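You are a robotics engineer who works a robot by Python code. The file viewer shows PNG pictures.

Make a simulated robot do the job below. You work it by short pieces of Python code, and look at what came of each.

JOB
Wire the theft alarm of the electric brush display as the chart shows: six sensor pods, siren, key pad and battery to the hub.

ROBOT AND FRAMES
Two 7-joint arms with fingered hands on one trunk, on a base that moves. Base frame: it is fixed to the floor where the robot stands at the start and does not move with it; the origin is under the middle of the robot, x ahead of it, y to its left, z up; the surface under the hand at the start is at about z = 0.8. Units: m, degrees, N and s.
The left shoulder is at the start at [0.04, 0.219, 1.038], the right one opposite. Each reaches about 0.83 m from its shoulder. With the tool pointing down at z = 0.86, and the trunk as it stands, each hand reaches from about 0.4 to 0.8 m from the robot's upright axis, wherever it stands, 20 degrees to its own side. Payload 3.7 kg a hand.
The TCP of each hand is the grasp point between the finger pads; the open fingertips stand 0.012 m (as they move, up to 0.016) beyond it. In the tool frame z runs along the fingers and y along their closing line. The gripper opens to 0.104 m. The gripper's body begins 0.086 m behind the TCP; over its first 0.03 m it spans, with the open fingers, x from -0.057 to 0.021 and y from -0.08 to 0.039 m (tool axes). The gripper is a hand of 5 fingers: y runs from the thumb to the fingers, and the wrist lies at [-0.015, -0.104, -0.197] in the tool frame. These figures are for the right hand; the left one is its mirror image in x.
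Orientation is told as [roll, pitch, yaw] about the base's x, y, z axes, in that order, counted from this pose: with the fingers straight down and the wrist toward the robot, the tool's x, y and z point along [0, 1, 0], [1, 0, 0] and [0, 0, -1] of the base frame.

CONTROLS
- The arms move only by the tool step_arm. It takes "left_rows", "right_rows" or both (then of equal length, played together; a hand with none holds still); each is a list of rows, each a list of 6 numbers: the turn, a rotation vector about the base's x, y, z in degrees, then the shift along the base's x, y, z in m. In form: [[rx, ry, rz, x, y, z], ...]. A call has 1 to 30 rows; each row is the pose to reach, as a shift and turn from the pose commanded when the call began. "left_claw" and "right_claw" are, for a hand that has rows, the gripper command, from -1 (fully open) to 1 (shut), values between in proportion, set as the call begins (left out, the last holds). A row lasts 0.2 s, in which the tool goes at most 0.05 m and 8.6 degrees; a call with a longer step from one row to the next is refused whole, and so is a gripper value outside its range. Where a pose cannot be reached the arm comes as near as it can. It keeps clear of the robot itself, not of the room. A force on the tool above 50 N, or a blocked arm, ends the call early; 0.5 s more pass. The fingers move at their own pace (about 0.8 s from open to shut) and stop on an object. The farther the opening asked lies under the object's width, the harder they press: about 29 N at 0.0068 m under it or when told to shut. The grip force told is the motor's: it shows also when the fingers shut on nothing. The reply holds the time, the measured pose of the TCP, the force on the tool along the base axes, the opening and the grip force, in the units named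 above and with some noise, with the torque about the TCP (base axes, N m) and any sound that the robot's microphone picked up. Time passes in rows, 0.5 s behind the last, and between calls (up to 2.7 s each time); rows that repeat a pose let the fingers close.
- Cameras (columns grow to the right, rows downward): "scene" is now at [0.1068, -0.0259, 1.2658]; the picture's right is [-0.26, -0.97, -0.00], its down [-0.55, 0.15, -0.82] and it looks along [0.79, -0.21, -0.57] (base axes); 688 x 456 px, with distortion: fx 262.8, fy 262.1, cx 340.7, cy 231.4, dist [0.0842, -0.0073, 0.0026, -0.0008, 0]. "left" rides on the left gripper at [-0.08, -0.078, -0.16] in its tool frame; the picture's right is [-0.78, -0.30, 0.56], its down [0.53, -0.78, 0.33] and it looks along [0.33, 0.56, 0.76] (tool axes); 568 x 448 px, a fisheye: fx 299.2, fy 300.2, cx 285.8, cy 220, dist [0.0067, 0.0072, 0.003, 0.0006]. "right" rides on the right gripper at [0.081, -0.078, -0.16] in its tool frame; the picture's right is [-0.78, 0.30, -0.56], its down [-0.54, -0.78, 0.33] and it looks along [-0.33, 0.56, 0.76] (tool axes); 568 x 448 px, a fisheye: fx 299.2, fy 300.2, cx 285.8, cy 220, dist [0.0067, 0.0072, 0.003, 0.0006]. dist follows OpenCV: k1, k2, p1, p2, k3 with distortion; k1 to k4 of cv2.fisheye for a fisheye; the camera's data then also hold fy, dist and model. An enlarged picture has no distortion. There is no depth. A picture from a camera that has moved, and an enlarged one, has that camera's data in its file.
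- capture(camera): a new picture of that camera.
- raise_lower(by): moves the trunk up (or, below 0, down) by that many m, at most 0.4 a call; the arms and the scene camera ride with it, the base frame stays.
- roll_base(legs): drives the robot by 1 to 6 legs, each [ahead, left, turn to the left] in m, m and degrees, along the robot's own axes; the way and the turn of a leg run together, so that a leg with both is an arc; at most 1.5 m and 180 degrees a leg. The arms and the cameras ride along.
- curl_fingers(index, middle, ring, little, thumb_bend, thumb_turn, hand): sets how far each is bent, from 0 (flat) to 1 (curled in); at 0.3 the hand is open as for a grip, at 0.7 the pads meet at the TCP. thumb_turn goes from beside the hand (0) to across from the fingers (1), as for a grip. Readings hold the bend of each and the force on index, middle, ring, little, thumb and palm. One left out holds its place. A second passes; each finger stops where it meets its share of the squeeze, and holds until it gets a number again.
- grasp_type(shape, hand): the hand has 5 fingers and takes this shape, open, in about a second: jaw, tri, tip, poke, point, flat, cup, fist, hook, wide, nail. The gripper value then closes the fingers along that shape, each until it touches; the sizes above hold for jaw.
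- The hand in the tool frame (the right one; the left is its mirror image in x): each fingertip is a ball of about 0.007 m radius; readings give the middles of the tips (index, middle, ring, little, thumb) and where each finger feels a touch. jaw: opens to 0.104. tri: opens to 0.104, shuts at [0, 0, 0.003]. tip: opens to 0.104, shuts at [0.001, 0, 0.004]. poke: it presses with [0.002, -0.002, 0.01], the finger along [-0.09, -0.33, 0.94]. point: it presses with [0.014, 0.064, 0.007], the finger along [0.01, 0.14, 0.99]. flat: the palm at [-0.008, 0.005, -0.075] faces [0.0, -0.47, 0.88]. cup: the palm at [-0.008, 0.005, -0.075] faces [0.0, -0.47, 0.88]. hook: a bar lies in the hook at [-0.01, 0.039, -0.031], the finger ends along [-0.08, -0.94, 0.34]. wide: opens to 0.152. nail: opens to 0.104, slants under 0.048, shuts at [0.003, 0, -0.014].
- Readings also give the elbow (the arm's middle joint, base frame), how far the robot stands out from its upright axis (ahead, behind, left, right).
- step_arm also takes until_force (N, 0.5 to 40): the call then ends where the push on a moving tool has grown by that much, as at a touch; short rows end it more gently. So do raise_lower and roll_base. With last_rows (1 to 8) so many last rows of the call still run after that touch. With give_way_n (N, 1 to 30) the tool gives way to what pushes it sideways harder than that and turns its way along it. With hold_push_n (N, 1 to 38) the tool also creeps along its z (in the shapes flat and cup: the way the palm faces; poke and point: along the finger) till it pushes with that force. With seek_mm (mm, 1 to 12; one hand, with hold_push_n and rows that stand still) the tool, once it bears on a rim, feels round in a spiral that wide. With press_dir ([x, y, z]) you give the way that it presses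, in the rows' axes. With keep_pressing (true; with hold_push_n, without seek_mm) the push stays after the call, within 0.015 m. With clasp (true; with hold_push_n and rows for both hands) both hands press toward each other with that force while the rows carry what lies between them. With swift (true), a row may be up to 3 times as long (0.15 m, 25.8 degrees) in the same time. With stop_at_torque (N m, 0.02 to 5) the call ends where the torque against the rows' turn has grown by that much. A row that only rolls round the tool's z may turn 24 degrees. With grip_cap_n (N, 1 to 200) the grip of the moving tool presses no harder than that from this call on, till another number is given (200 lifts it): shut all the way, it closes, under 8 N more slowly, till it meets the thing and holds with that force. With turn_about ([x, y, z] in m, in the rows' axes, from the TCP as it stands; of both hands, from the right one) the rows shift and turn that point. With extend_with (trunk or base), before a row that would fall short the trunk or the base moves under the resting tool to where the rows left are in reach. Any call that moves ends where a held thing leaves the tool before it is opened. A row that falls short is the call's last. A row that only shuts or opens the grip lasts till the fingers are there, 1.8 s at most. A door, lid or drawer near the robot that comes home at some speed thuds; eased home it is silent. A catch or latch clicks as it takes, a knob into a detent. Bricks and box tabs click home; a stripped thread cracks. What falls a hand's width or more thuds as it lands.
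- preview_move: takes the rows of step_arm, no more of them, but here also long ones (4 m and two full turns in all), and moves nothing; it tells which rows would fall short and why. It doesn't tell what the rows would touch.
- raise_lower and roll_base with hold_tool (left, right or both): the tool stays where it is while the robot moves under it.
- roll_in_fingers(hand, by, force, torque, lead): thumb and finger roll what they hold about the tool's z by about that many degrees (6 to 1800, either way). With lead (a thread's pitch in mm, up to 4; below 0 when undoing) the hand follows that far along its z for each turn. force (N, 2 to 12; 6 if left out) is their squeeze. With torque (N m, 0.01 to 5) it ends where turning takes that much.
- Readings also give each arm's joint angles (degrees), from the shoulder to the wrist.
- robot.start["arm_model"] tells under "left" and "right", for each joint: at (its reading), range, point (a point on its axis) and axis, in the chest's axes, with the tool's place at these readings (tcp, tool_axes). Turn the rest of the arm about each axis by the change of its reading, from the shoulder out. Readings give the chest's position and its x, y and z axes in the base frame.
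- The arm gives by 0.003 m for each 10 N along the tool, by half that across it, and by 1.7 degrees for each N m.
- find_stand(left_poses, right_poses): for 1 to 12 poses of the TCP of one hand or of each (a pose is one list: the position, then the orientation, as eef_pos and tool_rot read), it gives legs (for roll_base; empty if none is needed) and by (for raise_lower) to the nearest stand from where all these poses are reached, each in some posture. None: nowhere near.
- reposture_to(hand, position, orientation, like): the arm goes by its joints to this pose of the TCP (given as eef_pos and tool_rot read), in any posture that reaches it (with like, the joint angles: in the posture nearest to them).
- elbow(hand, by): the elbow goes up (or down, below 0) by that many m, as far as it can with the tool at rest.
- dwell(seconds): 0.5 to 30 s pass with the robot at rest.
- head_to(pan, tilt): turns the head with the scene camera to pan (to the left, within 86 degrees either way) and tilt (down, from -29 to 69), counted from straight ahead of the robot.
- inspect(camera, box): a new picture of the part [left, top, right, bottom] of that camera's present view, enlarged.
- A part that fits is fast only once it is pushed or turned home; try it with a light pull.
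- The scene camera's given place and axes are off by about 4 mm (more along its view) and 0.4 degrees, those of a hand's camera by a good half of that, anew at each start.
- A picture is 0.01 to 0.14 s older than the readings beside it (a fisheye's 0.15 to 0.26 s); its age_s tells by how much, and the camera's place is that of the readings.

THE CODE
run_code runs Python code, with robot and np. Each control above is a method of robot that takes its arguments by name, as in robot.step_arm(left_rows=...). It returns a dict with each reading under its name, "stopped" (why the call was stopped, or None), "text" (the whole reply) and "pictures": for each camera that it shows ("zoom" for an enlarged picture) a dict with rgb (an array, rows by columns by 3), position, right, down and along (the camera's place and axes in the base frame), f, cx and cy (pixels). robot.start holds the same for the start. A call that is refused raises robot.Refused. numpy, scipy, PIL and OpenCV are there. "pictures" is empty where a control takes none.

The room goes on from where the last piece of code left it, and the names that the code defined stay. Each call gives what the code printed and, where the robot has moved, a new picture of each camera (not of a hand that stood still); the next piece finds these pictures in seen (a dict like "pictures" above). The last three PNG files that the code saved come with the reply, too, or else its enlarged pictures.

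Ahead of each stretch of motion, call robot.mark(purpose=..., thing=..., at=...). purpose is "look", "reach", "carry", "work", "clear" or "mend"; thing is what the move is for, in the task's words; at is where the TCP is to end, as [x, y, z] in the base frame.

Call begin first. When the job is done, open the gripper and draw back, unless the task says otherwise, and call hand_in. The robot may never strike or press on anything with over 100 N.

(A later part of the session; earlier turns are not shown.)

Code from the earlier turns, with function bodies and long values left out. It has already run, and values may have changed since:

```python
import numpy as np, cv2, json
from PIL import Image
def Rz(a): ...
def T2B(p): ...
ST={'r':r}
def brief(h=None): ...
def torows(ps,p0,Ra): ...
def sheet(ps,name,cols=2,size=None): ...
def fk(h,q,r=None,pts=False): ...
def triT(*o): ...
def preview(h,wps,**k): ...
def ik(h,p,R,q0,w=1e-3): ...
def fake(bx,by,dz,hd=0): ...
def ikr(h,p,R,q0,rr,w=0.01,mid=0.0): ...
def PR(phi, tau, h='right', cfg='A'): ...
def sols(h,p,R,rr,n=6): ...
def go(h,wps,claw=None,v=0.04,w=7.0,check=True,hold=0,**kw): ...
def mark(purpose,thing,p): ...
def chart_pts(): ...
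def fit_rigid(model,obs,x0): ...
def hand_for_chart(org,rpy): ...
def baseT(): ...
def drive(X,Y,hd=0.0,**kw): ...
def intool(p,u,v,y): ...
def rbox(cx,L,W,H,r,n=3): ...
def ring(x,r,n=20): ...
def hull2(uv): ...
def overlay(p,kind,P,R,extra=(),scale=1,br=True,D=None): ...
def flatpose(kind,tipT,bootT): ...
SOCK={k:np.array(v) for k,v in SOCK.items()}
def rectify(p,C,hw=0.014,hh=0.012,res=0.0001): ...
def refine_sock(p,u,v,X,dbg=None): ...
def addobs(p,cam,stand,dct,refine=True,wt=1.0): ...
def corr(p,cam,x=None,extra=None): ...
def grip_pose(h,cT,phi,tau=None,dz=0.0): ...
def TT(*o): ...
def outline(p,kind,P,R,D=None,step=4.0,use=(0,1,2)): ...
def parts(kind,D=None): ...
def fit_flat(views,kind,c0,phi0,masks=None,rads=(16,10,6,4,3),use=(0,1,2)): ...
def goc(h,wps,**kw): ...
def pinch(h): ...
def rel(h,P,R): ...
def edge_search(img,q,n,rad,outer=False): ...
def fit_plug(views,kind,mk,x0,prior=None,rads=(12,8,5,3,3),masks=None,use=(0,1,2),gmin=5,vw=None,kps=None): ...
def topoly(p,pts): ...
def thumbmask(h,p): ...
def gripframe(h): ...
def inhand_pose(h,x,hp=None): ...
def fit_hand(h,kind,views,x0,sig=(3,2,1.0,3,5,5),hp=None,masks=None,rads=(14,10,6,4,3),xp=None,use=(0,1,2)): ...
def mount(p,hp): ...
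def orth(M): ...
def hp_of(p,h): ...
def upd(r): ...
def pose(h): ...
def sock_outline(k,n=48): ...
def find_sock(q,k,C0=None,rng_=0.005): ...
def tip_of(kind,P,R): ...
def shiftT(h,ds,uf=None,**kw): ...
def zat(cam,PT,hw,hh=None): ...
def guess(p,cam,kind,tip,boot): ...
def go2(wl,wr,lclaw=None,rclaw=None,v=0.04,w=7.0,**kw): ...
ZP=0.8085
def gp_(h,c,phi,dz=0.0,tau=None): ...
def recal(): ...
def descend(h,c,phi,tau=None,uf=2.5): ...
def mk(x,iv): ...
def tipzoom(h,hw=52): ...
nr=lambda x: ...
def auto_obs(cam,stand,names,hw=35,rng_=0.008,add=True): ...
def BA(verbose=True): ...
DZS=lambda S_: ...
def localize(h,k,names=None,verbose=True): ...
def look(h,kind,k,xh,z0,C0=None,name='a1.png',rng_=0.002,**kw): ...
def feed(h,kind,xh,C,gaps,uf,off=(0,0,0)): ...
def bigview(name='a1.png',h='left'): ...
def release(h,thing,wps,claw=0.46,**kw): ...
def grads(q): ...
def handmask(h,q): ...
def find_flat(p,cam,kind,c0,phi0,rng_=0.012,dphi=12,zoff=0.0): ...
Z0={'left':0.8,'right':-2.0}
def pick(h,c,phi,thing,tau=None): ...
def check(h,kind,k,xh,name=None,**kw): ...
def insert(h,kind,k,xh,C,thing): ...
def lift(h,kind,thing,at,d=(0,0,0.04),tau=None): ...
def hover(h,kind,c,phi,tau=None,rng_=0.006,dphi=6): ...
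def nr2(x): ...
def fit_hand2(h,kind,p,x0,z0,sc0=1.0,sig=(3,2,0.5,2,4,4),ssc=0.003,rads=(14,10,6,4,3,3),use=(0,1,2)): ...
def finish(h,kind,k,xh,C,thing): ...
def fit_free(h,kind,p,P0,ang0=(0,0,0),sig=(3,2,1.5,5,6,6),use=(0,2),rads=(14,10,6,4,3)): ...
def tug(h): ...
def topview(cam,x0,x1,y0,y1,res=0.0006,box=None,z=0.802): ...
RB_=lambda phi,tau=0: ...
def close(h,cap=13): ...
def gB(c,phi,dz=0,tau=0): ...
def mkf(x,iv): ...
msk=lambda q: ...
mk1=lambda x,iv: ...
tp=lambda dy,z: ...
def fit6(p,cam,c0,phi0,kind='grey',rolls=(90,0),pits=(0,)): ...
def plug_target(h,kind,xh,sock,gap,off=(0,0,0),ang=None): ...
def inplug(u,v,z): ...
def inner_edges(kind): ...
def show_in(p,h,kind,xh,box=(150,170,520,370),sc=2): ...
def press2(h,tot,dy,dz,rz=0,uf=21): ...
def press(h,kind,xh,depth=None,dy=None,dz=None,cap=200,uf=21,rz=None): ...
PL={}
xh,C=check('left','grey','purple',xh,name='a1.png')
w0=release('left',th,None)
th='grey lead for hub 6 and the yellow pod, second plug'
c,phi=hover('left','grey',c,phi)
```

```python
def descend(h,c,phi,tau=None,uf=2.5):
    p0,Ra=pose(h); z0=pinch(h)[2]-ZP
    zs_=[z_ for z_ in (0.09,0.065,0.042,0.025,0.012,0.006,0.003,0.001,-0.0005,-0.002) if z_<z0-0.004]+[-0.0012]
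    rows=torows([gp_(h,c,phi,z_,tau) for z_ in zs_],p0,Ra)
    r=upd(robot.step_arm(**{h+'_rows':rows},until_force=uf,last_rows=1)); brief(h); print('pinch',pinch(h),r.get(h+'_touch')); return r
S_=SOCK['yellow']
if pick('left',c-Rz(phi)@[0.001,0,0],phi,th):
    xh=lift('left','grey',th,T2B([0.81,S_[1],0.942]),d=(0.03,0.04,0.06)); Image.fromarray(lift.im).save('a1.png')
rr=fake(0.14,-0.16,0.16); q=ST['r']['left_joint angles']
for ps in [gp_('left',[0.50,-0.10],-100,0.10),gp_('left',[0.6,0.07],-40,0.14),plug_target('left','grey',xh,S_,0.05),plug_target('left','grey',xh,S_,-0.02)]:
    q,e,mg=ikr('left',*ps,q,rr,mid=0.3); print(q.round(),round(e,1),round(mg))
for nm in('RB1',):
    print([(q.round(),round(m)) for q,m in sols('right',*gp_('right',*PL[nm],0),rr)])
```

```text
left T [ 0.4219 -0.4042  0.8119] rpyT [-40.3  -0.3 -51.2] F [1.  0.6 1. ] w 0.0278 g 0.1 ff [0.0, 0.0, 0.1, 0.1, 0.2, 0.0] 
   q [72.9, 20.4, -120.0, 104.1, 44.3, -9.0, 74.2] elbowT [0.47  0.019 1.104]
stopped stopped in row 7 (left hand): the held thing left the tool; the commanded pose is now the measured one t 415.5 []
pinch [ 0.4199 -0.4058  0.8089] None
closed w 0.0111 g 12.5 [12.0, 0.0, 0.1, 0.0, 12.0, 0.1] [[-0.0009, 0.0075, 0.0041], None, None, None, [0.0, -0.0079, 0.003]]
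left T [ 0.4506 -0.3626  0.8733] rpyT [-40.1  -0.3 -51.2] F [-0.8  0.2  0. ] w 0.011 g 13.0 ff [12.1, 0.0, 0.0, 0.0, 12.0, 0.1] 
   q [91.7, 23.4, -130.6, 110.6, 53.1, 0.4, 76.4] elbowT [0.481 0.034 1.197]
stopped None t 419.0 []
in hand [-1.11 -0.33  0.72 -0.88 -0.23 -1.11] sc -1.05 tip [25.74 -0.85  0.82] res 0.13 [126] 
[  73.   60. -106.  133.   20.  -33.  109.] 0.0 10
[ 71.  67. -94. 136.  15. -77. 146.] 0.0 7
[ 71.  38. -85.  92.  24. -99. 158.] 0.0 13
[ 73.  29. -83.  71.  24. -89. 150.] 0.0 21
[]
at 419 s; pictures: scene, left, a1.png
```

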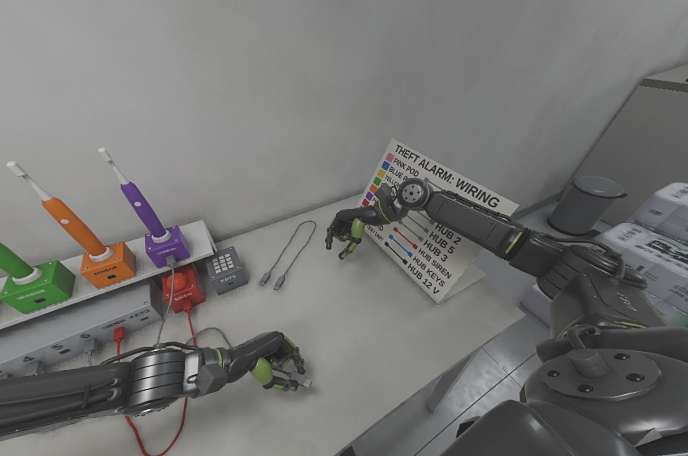

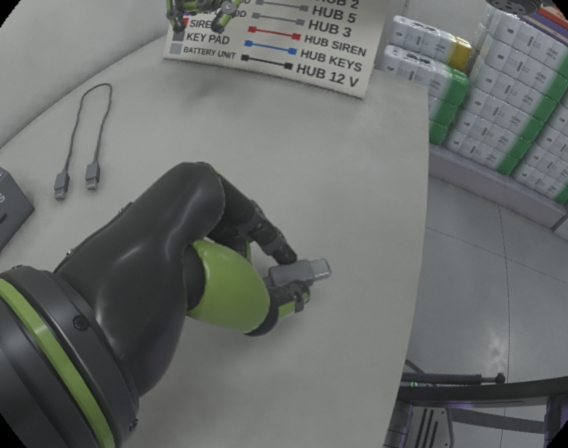

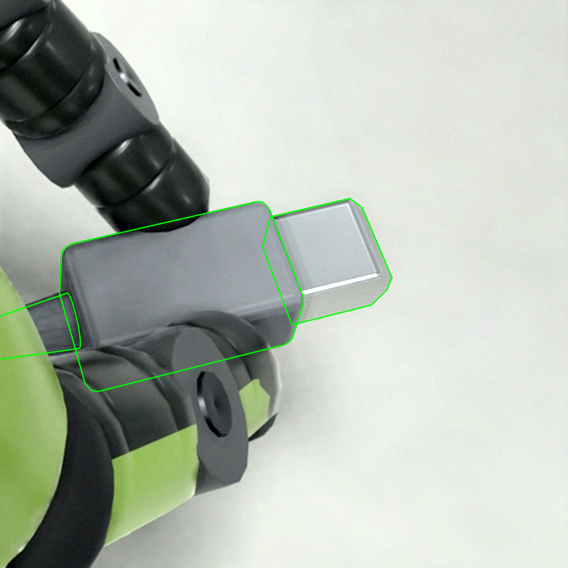

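```python
Z0['left']=-0.3; xh[2]=-0.3
for yb in (-0.35,-0.297,-0.25,-0.2):
    rr=fake(0.14,yb,0.16)
    print(yb,'RB1',[(q.round(),round(m)) for q,m in sols('right',*gp_('right',*PL['RB1'],0),rr)][:1],'RB2',[(q.round(),round(m)) for q,m in sols('right',*gp_('right',*PL['RB2'],0),rr)][:1])
    q,e,mg=ikr('left',*plug_target('left','grey',xh,S_,-0.02),[73,29,-83,71,24,-89,150],rr,mid=0.3); print('   yellow',q.round(),round(e,1),round(mg))
for tau in (30,20):
    rr=fake(0.14,-0.2,0.16); print(tau,[(q.round(),round(m)) for q,m in sols('right',*gp_('right',*PL['RB1'],0,tau),rr)][:1])
```

```text
-0.35 RB1 [] RB2 []
   yellow [ 72.  46. -80.  65.  27. -69. 137.] 0.0 34
-0.297 RB1 [] RB2 []
   yellow [ 72.  43. -80.  69.  25. -75. 142.] 0.0 29
-0.25 RB1 [] RB2 []
   yellow [ 72.  39. -81.  71.  24. -81. 145.] 0.0 26
-0.2 RB1 [] RB2 []
   yellow [ 72.  34. -81.  72.  23. -86. 147.] 0.0 24
30 [(array([ 65.,  17., -35.,   8.,  89., -76., -59.]), 5)]
20 [(array([ 52.,  26., -37.,  42.,  83., -70., -43.]), 39)]
at 419 s; pictures: none, as the robot has not moved
```

```python
xh[3]*=0.3
wps=[gp_('left',[0.51,-0.18],-110,0.11),gp_('left',[0.58,0.0],-65,0.14),gp_('left',[0.68,0.10],-20,0.145),plug_target('left','grey',xh,S_,0.035),plug_target('left','grey',xh,S_,0.008)]
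go('left',wps,hold=2,w=7.5); brief('left')
xh0=xh.copy(); xh,C=check('left','grey','yellow',xh,name=None)
sheet(look.ims+[show_in(look.p,'left','grey',xh,box=(50,170,420,390),sc=1.5)],'a1.png')
```

```text
left T [0.7928 0.1245 0.9423] rpyT [-39.7  -0.3  91.2] F [-0.3  0.3 -0.5] w 0.0108 g 12.8 ff [11.9, 0.0, 0.1, 0.0, 11.9, 0.1] 
   q [86.2, 47.3, -107.4, 79.0, 35.6, -72.0, 156.2] elbowT [0.408 0.145 1.188]
stopped None t 424.8 []
loc ['yellow', 'green'] ex [-0.39 -0.64  0.31  0.01  0.   -0.07] sd [0.45 0.52 0.27] maxres 0.1 C [0.8274 0.1256 0.9384]
in hand [-0.34  0.27 -0.46 -2.28 -0.71  0.38] sc -0.32 tip [26.5   0.45 -0.13] res 0.14 [120] 
socket [0.8274 0.1256 0.9384] score 0.89 | tip-socket mm [-5.53 -0.07  0.61] ang [-2.  -0.5  1.5]
at 425 s; pictures: scene, left, a1.png
```

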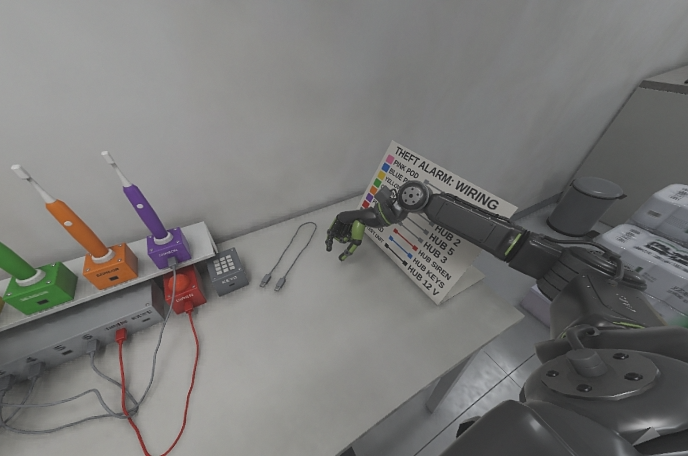

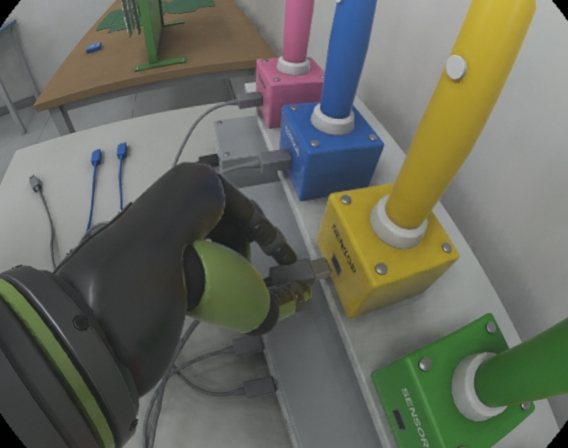

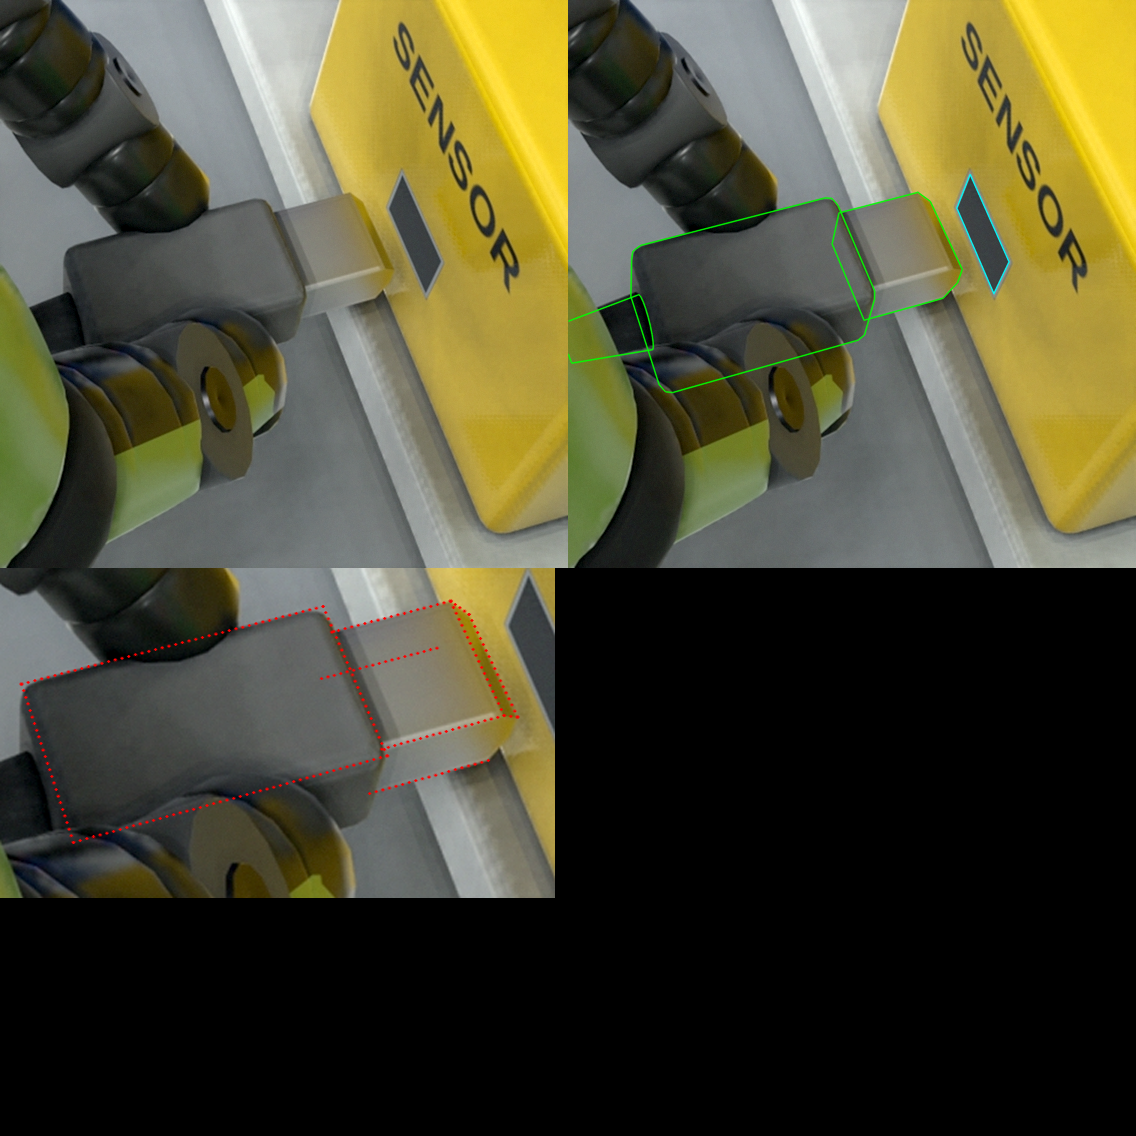

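```python
xh[3]*=0.4
ok=finish('left','grey','yellow',xh,C,th); sheet(finish.ims,'a1.png')
```

```text
left T [0.8017 0.1258 0.9424] rpyT [-39.5  -1.   89.7] F [-4.   0.1  0.1] w 0.0108 g 12.8 ff [12.4, 0.0, 0.0, 0.0, 12.5, 0.1] 
   q [85.8, 45.9, -107.1, 75.8, 35.6, -69.8, 153.8] elbowT [0.412 0.137 1.183]
stopped None t 426.5 []
heard None
loc [] ex [0. 0. 0. 0. 0. 0.] sd [1.5 1.5 1.5] maxres None C [0.8273 0.1248 0.9387]
in hand [-0.58  0.38 -0.68 -2.56 -1.85  0.38] sc -0.16 tip [26.25  0.56  0.19] res 0.2 [52] 
socket [0.827  0.1249 0.9387] score 0.27 | tip-socket mm [3.52 1.41 0.61] ang [-1.6 -1.4  0.1]
press 0.0163 -0.0012 0.0 1.5
left T [0.8136 0.1248 0.944 ] rpyT [-39.2  -1.1  91.6] F [-16.3   0.8   3.4] w 0.0093 g 29.4 ff [29.0, 0.0, 0.1, 0.1, 29.3, 0.0] 
   q [85.1, 42.6, -106.0, 70.3, 37.1, -70.2, 152.4] elbowT [0.426 0.127 1.18 ]
stopped None t 428.6 ['heard: snap']
left T [0.8094 0.1242 0.941 ] rpyT [-39.6  -1.1  91.2] F [3.1 3.  1.9] w 0.0091 g 29.1 ff [28.4, 0.1, 0.0, 0.0, 25.6, 0.1] 
   q [85.0, 44.1, -105.9, 73.4, 35.7, -70.9, 153.8] elbowT [0.425 0.131 1.184]
stopped None t 429.5 []
pull [1.3864 3.0079 1.67  ]
left T [0.8098 0.1225 0.942 ] rpyT [-39.7  -1.1  91. ] F [4.7 2.4 0.5] w 0.009 g 29.1 ff [27.5, 0.2, 0.0, 0.0, 25.5, 0.0] 
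   q [85.0, 44.4, -105.8, 73.7, 35.5, -70.8, 153.9] elbowT [0.421 0.132 1.181]
stopped None t 430.2 []
pull [4.0316 1.9205 0.73  ]
OK True
at 430 s; pictures: scene, left, a1.png
```

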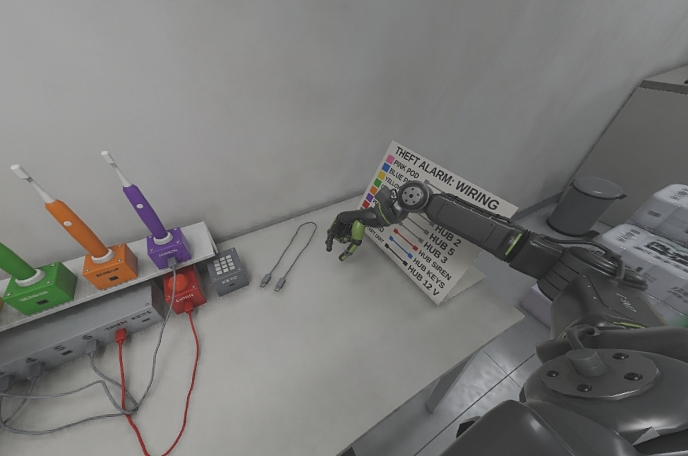

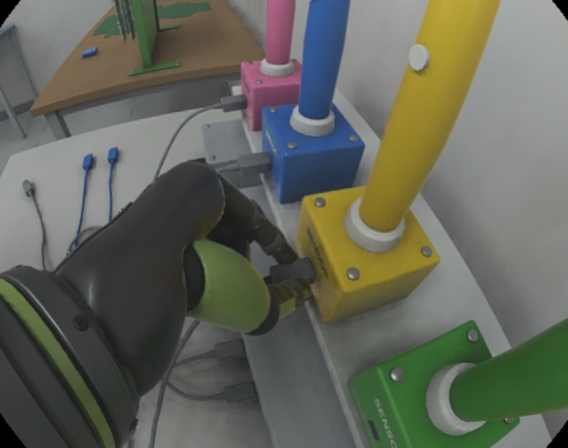

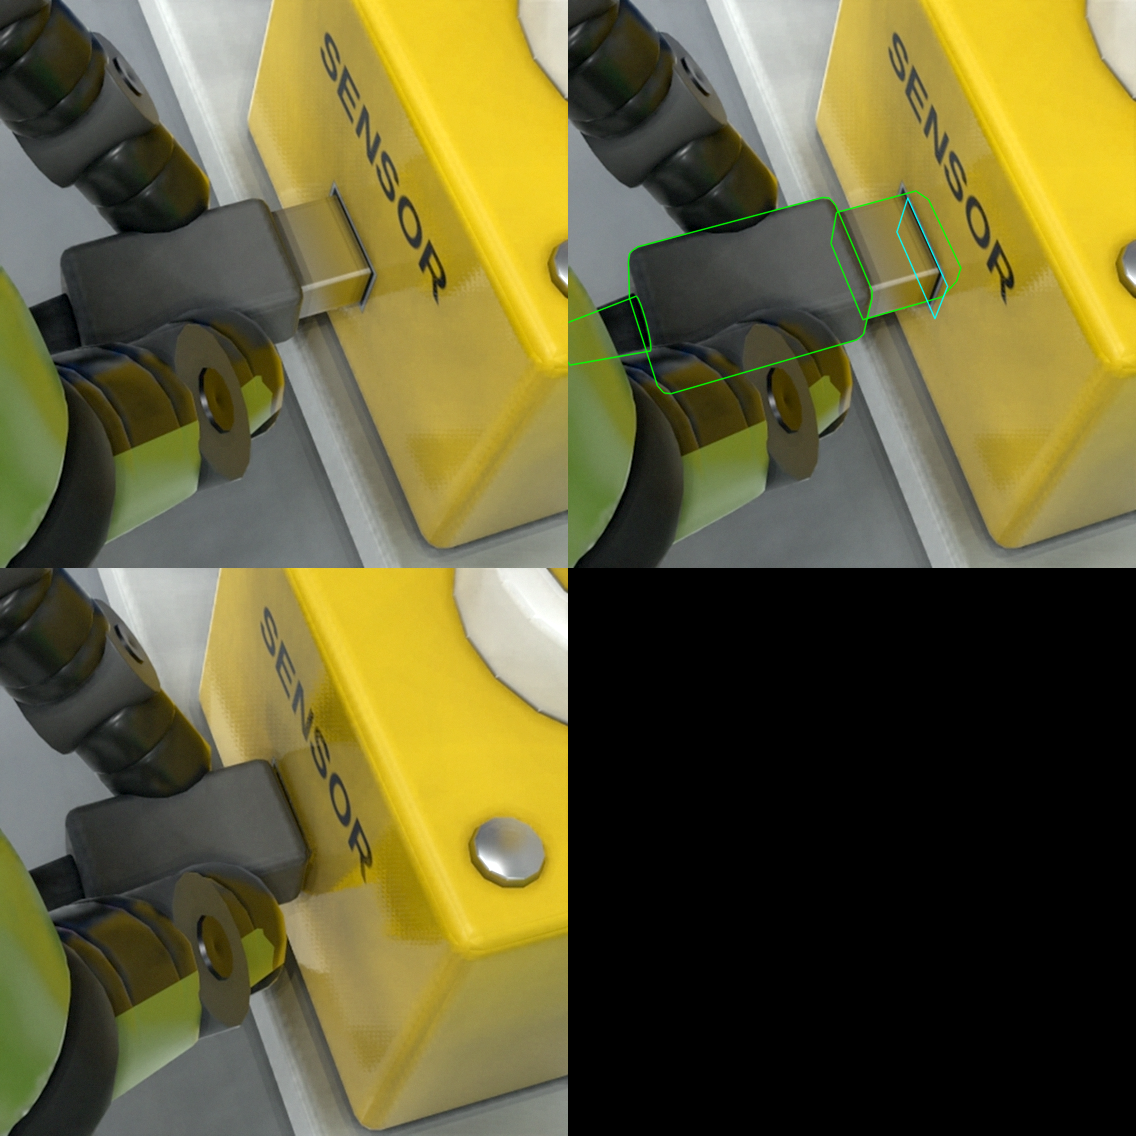

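```python
w0=release('left',th,None)
th='grey lead for hub 5 and the orange pod, first plug'
c,phi=PL['RB1']; tau=31
print([(q.round(),round(m)) for q,m in sols('right',*gp_('right',c,phi,0,tau),ST['r'])][:1])
mark('reach',th,gp_('right',c,phi,0,tau)[0])
wl=w0+[(T2B([0.68,0.06,1.03]),PR(-25,25,'left')),(T2B([0.62,-0.01,1.02]),PR(-65,10,'left'))]
wr=[gp_('right',c,phi,0.06,tau),gp_('right',c,phi,0.022,tau)]
preview('right',wr+[gp_('right',c,phi,-0.002,tau)])
go2(wl,wr); brief()
c,phi=hover('right','grey',c,phi); Image.fromarray(find_flat.im).save('a1.png')
```

```text
[(array([ 54.,  15., -35.,  32.,  85., -70., -40.]), 29)]
every row is in reach
left T [ 0.6164 -0.0104  1.0176] rpyT [-9.8  0.3 25.1] F [ 0.1 -0.3  0.7] w 0.0292 g 0.0 ff [0.0, 0.0, 0.1, 0.0, 0.0, 0.1] 
   q [104.5, 68.9, -105.8, 123.6, 56.8, -71.5, 89.5] elbowT [0.309 0.211 1.233]
right T [ 0.7305 -0.4213  0.834 ] rpyT [30.6 -0.  42.4] F [-0.1 -0.1 -0.7] w 0.0297 g 0.1 ff [0.0, 0.0, 0.0, 0.1, 0.0, 0.0] 
   q [55.3, 20.4, -45.3, 40.6, 92.9, -68.2, -34.3] elbowT [ 0.441 -0.612  1.049]
stopped None t 436.4 []
flat [ 0.7301 -0.4175  0.806 ] 132.3 score 0.37
at 436 s; pictures: scene, right, left, a1.png
```

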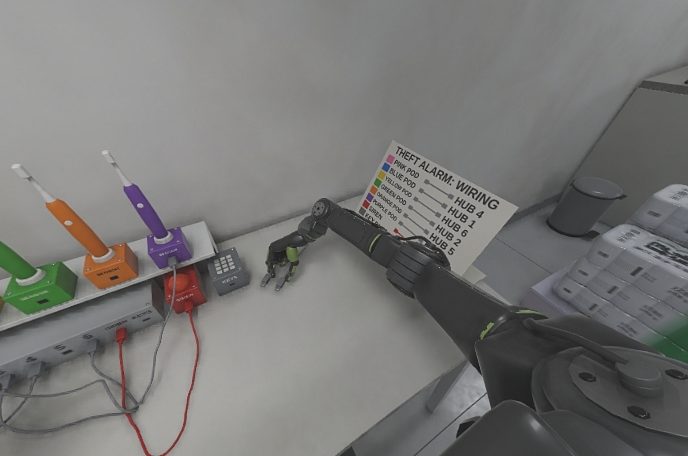

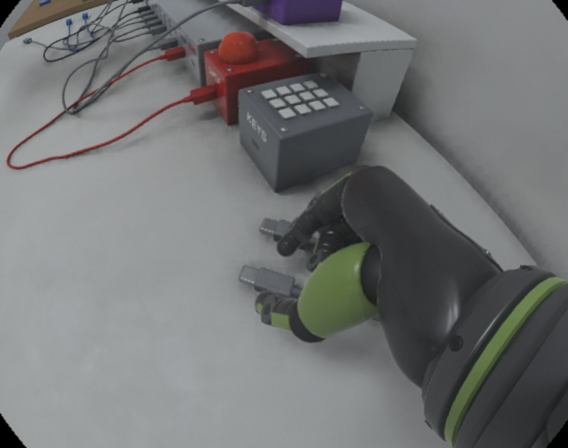

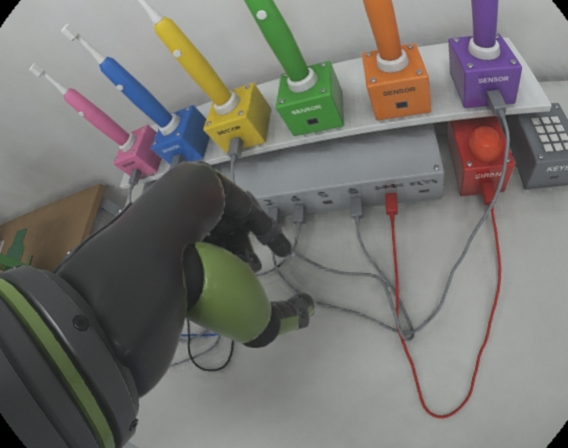

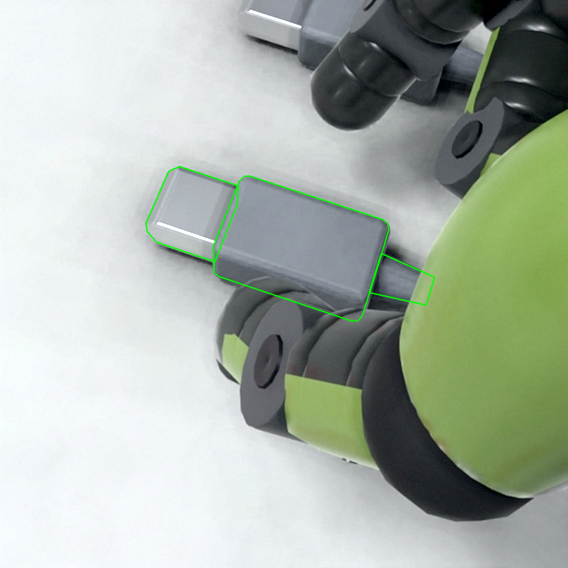

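```python
S_=SOCK['h5']
if pick('right',c-Rz(phi)@[0.001,0,0],phi,th,tau):
    xh=lift('right','grey',th,T2B([0.755,S_[1],0.835]),d=(-0.04,0.02,0.05),tau=tau); Image.fromarray(lift.im).save('a1.png')
```

```text
right T [ 0.7314 -0.4201  0.8125] rpyT [31.2  0.3 42.4] F [ 0.4 -0.2  0.9] w 0.0297 g 0.0 ff [0.0, 0.0, 0.0, 0.0, 0.0, 0.0] 
   q [56.2, 16.9, -44.5, 31.9, 93.3, -68.0, -40.1] elbowT [ 0.444 -0.591  1.047]
stopped stopped in row 7 (right hand): the force on the tool changed by as much as was asked; the commanded pose now lies on the row's line, as far along as the tool got t 438.5 []
pinch [ 0.73   -0.4186  0.8091] None
closed w 0.0126 g 13.3 [11.4, 0.1, 0.0, 0.0, 11.4, 0.0] [[0.0009, 0.0077, 0.0038], None, None, None, [0.0, -0.0089, 0.0034]]
right T [ 0.6918 -0.3978  0.8619] rpyT [31.2  0.1 42.4] F [-0.1  0.6  0.1] w 0.0112 g 12.5 ff [12.0, 0.0, 0.1, 0.1, 12.0, 0.0] 
   q [49.5, 27.1, -45.4, 63.1, 89.5, -67.0, -18.8] elbowT [ 0.409 -0.644  1.03 ]
stopped None t 442.2 []
in hand [ 1.53  1.11 -1.95 -1.37 -8.35  2.23] sc 0.97 tip [28.08  2.15  1.95] res 0.22 [135]
at 442 s; pictures: scene, right, a1.png
```

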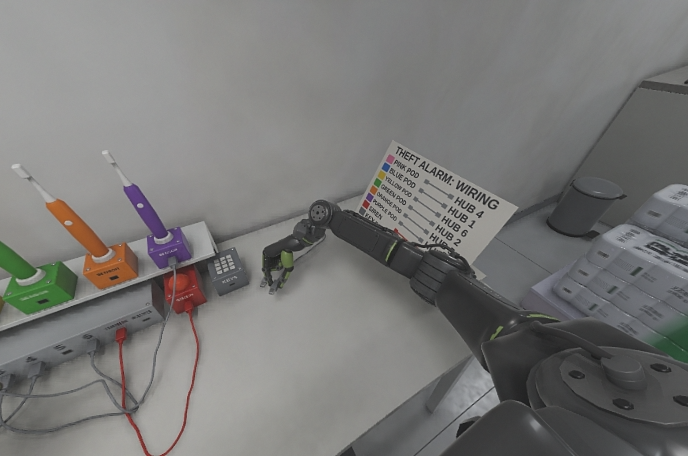

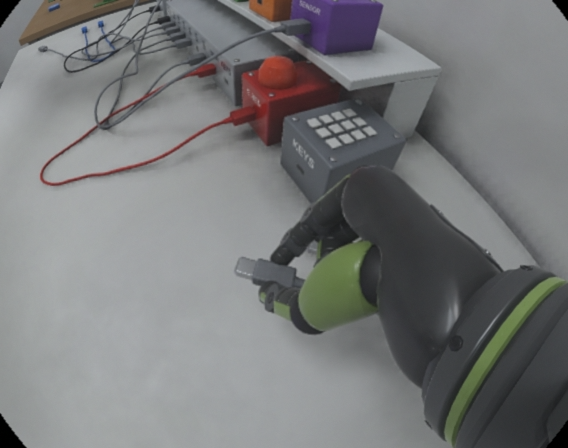

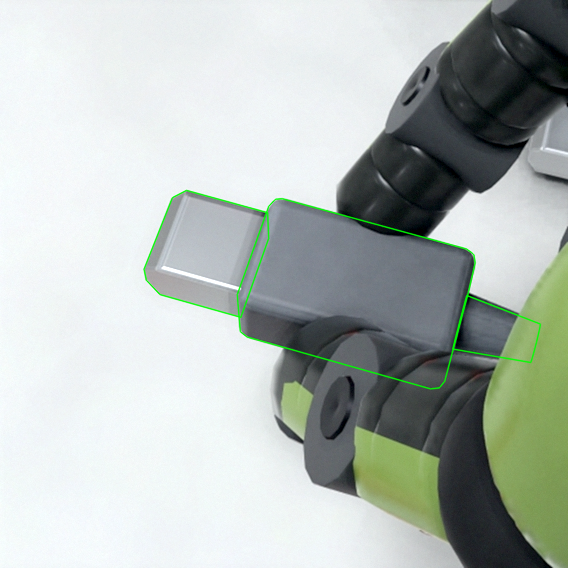

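```python
Z0['right']=-0.7
go('right',[gp_('right',[0.62,-0.42],110,0.10,tau),gp_('right',[0.575,-0.45],80,0.11,tau)]); brief('right')
drive(0.14,0.16)
p=tipzoom('right'); xh,im,_=fit_hand2('right','grey',p,xh,Z0['right']); 
im2=topview('scene',0.45,0.95,-0.62,0.25,res=0.0007); Image.fromarray(im2).save('a1.png')
```

```text
right T [ 0.5757 -0.4534  0.9238] rpyT [ 31.2  -0.2 -10.2] F [-0.3 -0.5 -0.6] w 0.012 g 12.3 ff [12.2, 0.0, 0.0, 0.0, 12.0, 0.0] 
   q [19.1, 54.8, -34.3, 129.7, 34.2, -61.2, 76.6] elbowT [ 0.263 -0.766  1.032]
stopped None t 444.6 []
base [ 0.1421  0.1562 -0.3   ] None
in hand [ 1.52  1.33 -0.56  2.51 -9.11  0.53] sc 0.43 tip [28.03  1.58  3.69] res 0.2 [134]
at 449 s; pictures: scene, right, left, a1.png
```

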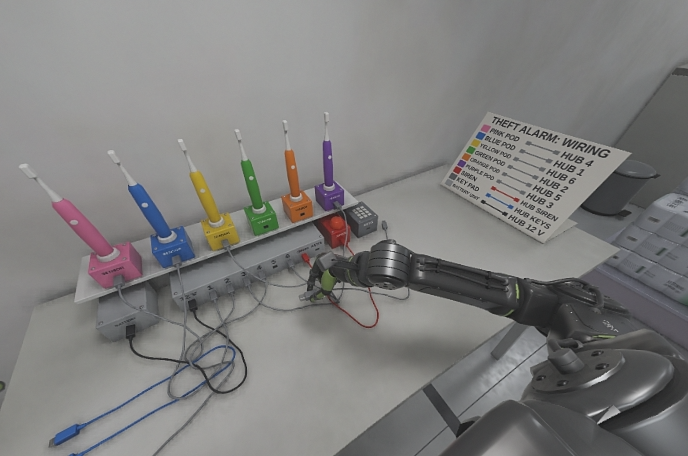

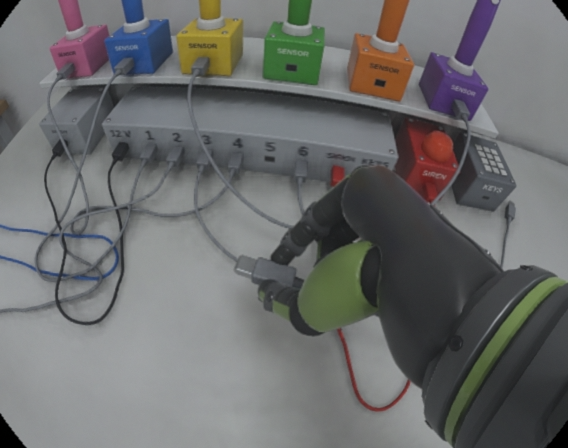

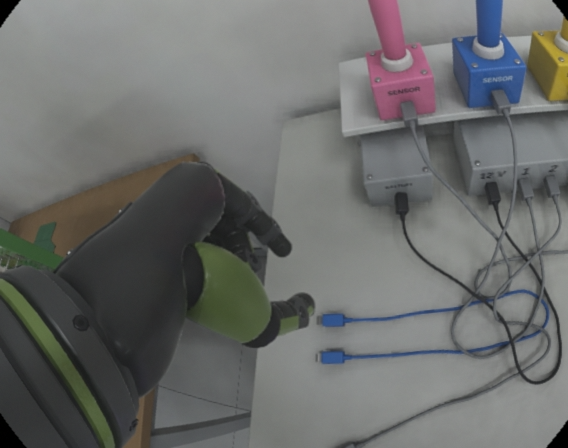

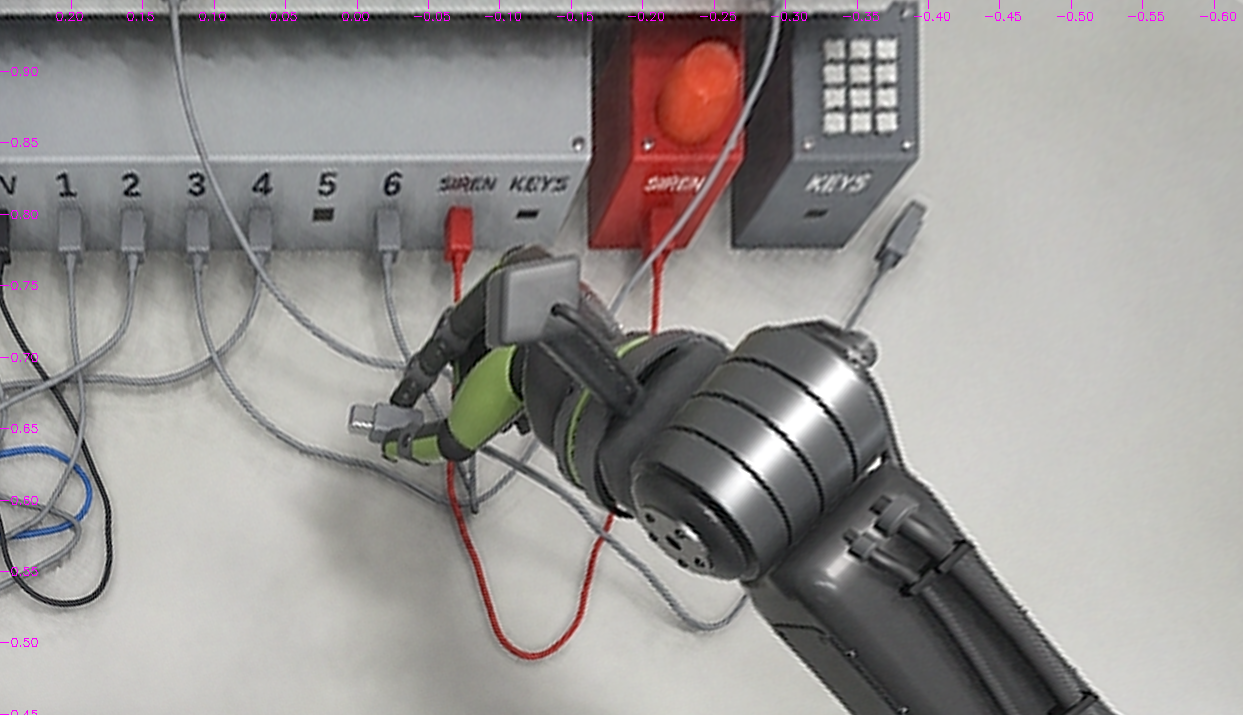

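```python
xh[3]*=0.3
wps=[plug_target('right','grey',xh,S_,0.10,off=(0,-0.005,0.07),ang=(0,0,30)),plug_target('right','grey',xh,S_,0.045,off=(0,0,0.03)),plug_target('right','grey',xh,S_,0.02,off=(0,0,0.003)),plug_target('right','grey',xh,S_,0.008)]
go('right',wps,hold=2); brief('right')
xh0=xh.copy(); xh,C=check('right','grey','h5',xh,name=None)
sheet(look.ims+[show_in(look.p,'right','grey',xh,box=(130,160,500,380),sc=1.5)],'a1.png')
```

```text
right T [0.7331 0.0267 0.8376] rpyT [ 30.9  -0.8 -90.7] F [-0.2  0.3 -0.3] w 0.0121 g 12.8 ff [11.0, 0.0, 0.0, 0.1, 11.0, 0.0] 
   q [38.1, -0.6, -41.8, 70.0, -24.0, -101.0, 131.3] elbowT [ 0.388 -0.047  0.967]
stopped None t 452.8 []
loc ['h5', 'hK', 'green', 'orange'] ex [0.88 0.22 0.33 0.14 0.1  0.05] sd [0.28 0.19 0.23] maxres 0.4 C [0.7719 0.0268 0.8317]
in hand [-0.28  1.71 -0.78 -0.43 -6.78 -1.91] sc -0.04 tip [26.37  0.82  2.39] res 0.28 [98] 
socket [0.7719 0.0268 0.8317] score 0.71 | tip-socket mm [-10.33   0.25   0.65] ang [-1.5  2.3 -2.6]
at 453 s; pictures: scene, right, a1.png
```

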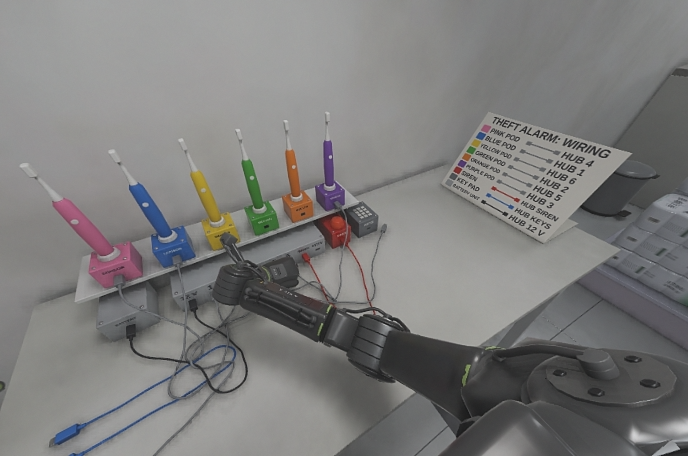

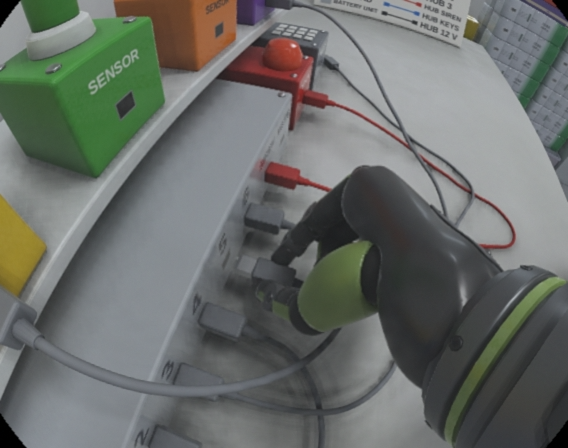

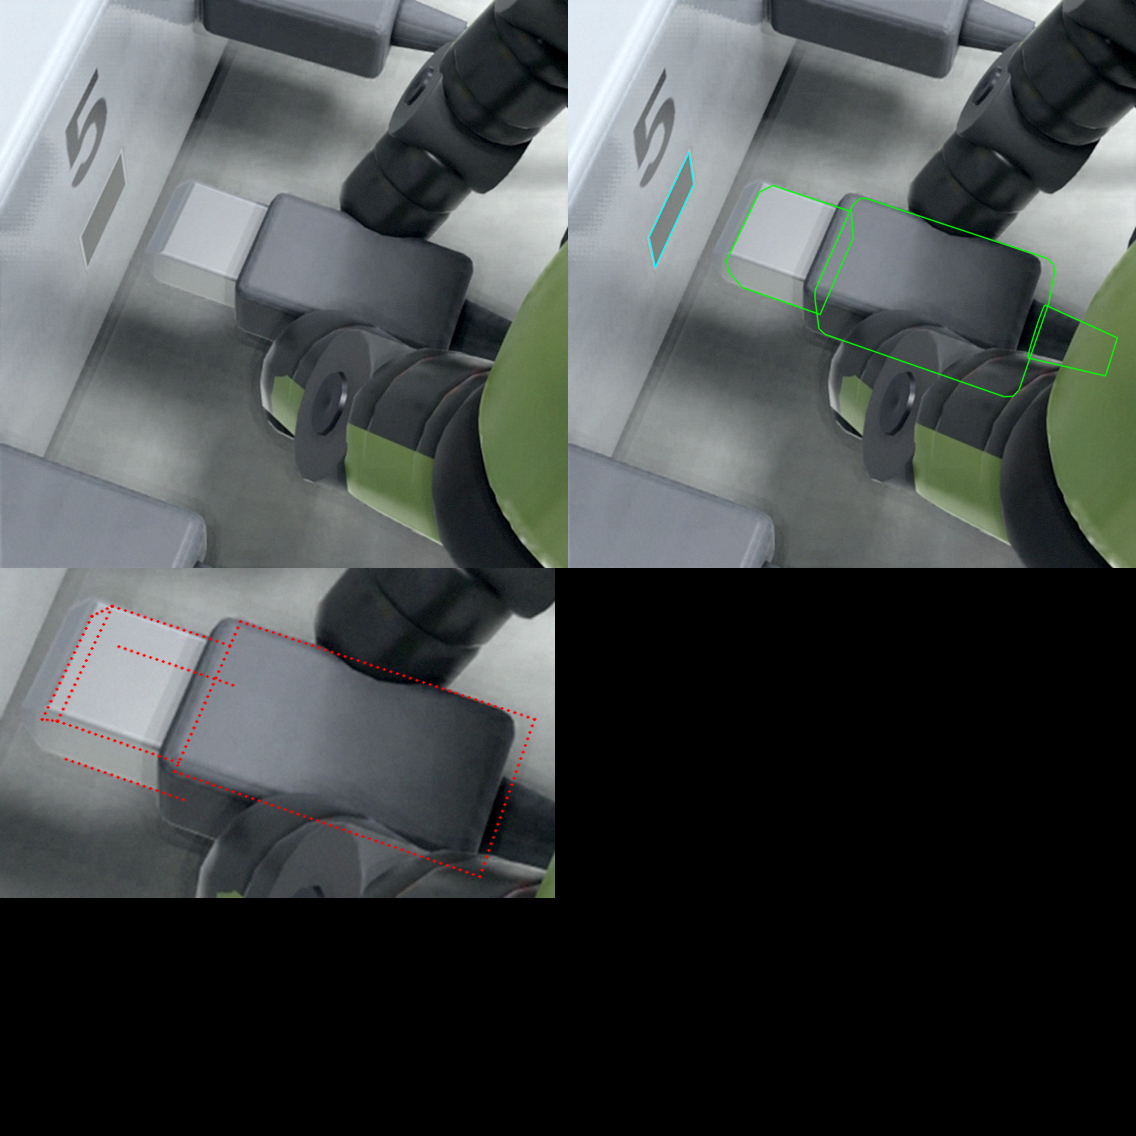

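```python
xh,C=look('right','grey','h5',[1.7,1.5,-0.7,0,-9,-2.5],Z0['right'],C0=C,rng_=0.0003,name=None,rads=(6,4,3,3),sig=(1,1,0.5,1,2,2))
sheet(look.ims[1:]+[show_in(look.p,'right','grey',xh,box=(130,160,500,380),sc=1.5)],'a1.png')
```

```text
in hand [  1.61   1.52  -0.62  -2.32 -10.    -0.29] sc 0.06 tip [28.05  1.39  4.05] res 0.44 [127] 
socket [0.7719 0.0268 0.8317] score 0.74 | tip-socket mm [-8.39  0.82  2.01] ang [-3.1 -0.9 -1. ]
at 453 s; pictures: a1.png
```

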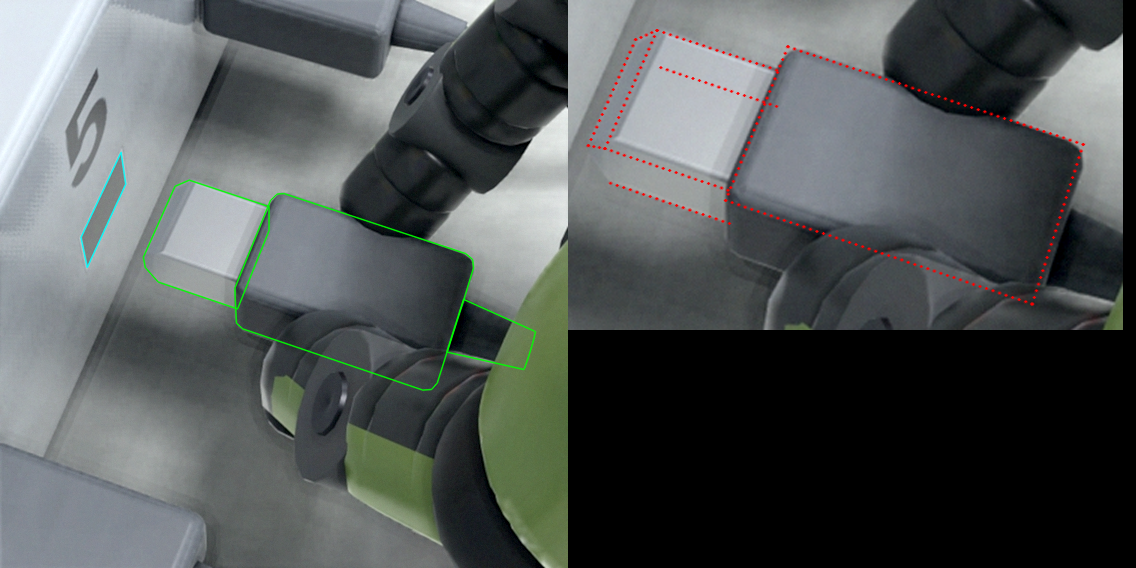

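```python
ok=finish('right','grey','h5',np.array([1.55,1.5,-0.65,0.8,-7.8,-1.4]),C,th); sheet(finish.ims,'a1.png')
```

```text
right T [0.7471 0.0247 0.834 ] rpyT [ 32.2  -0.7 -88.5] F [-2.3 -0.7 -0.1] w 0.0123 g 12.9 ff [12.6, 0.1, 0.0, 0.0, 11.8, 0.0] 
   q [38.7, -0.2, -41.8, 68.0, -23.9, -96.8, 131.1] elbowT [ 0.391 -0.049  0.966]
stopped stopped in row 8 (right hand): the force on the tool changed by as much as was asked; the commanded pose now lies on the row's line, as far along as the tool got t 455.2 []
heard None
loc ['hK', 'green', 'orange'] ex [ 0.52 -0.    0.88  0.02  0.08  0.01] sd [0.46 0.3  0.33] maxres 0.4 C [0.7721 0.0276 0.8309]
in hand [ 0.79  1.25 -0.65  2.02 -7.38  2.32] sc -0.0 tip [27.39  2.33  2.8 ] res 0.22 [54] 
socket [0.7722 0.0275 0.8309] score 0.21 | tip-socket mm [ 4.45  0.26 -1.27] ang [1.6 0.4 3.8]
press 0.0154 0.0014 0.0008 -4.2
right T [0.7574 0.0261 0.8361] rpyT [ 31.8  -0.9 -92.4] F [-12.   -0.9   3.3] w 0.0097 g 28.5 ff [28.2, 0.1, 0.1, 0.1, 27.9, 0.1] 
   q [44.6, -1.1, -46.8, 60.0, -17.9, -98.3, 137.5] elbowT [ 0.414 -0.044  0.994]
stopped None t 457.2 ['heard: snap']
right T [0.754  0.0268 0.8338] rpyT [ 32.4  -0.8 -92.3] F [ 5.1 -0.6 -0.3] w 0.0096 g 28.8 ff [26.3, 0.1, 0.1, 0.0, 25.6, 0.0] 
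   q [43.4, -0.4, -47.1, 62.6, -18.5, -99.1, 137.7] elbowT [ 0.409 -0.046  0.99 ]
stopped None t 458.1 []
pull [ 3.7211 -1.1375  0.25  ]
OK True
at 458 s; pictures: scene, right, a1.png
```

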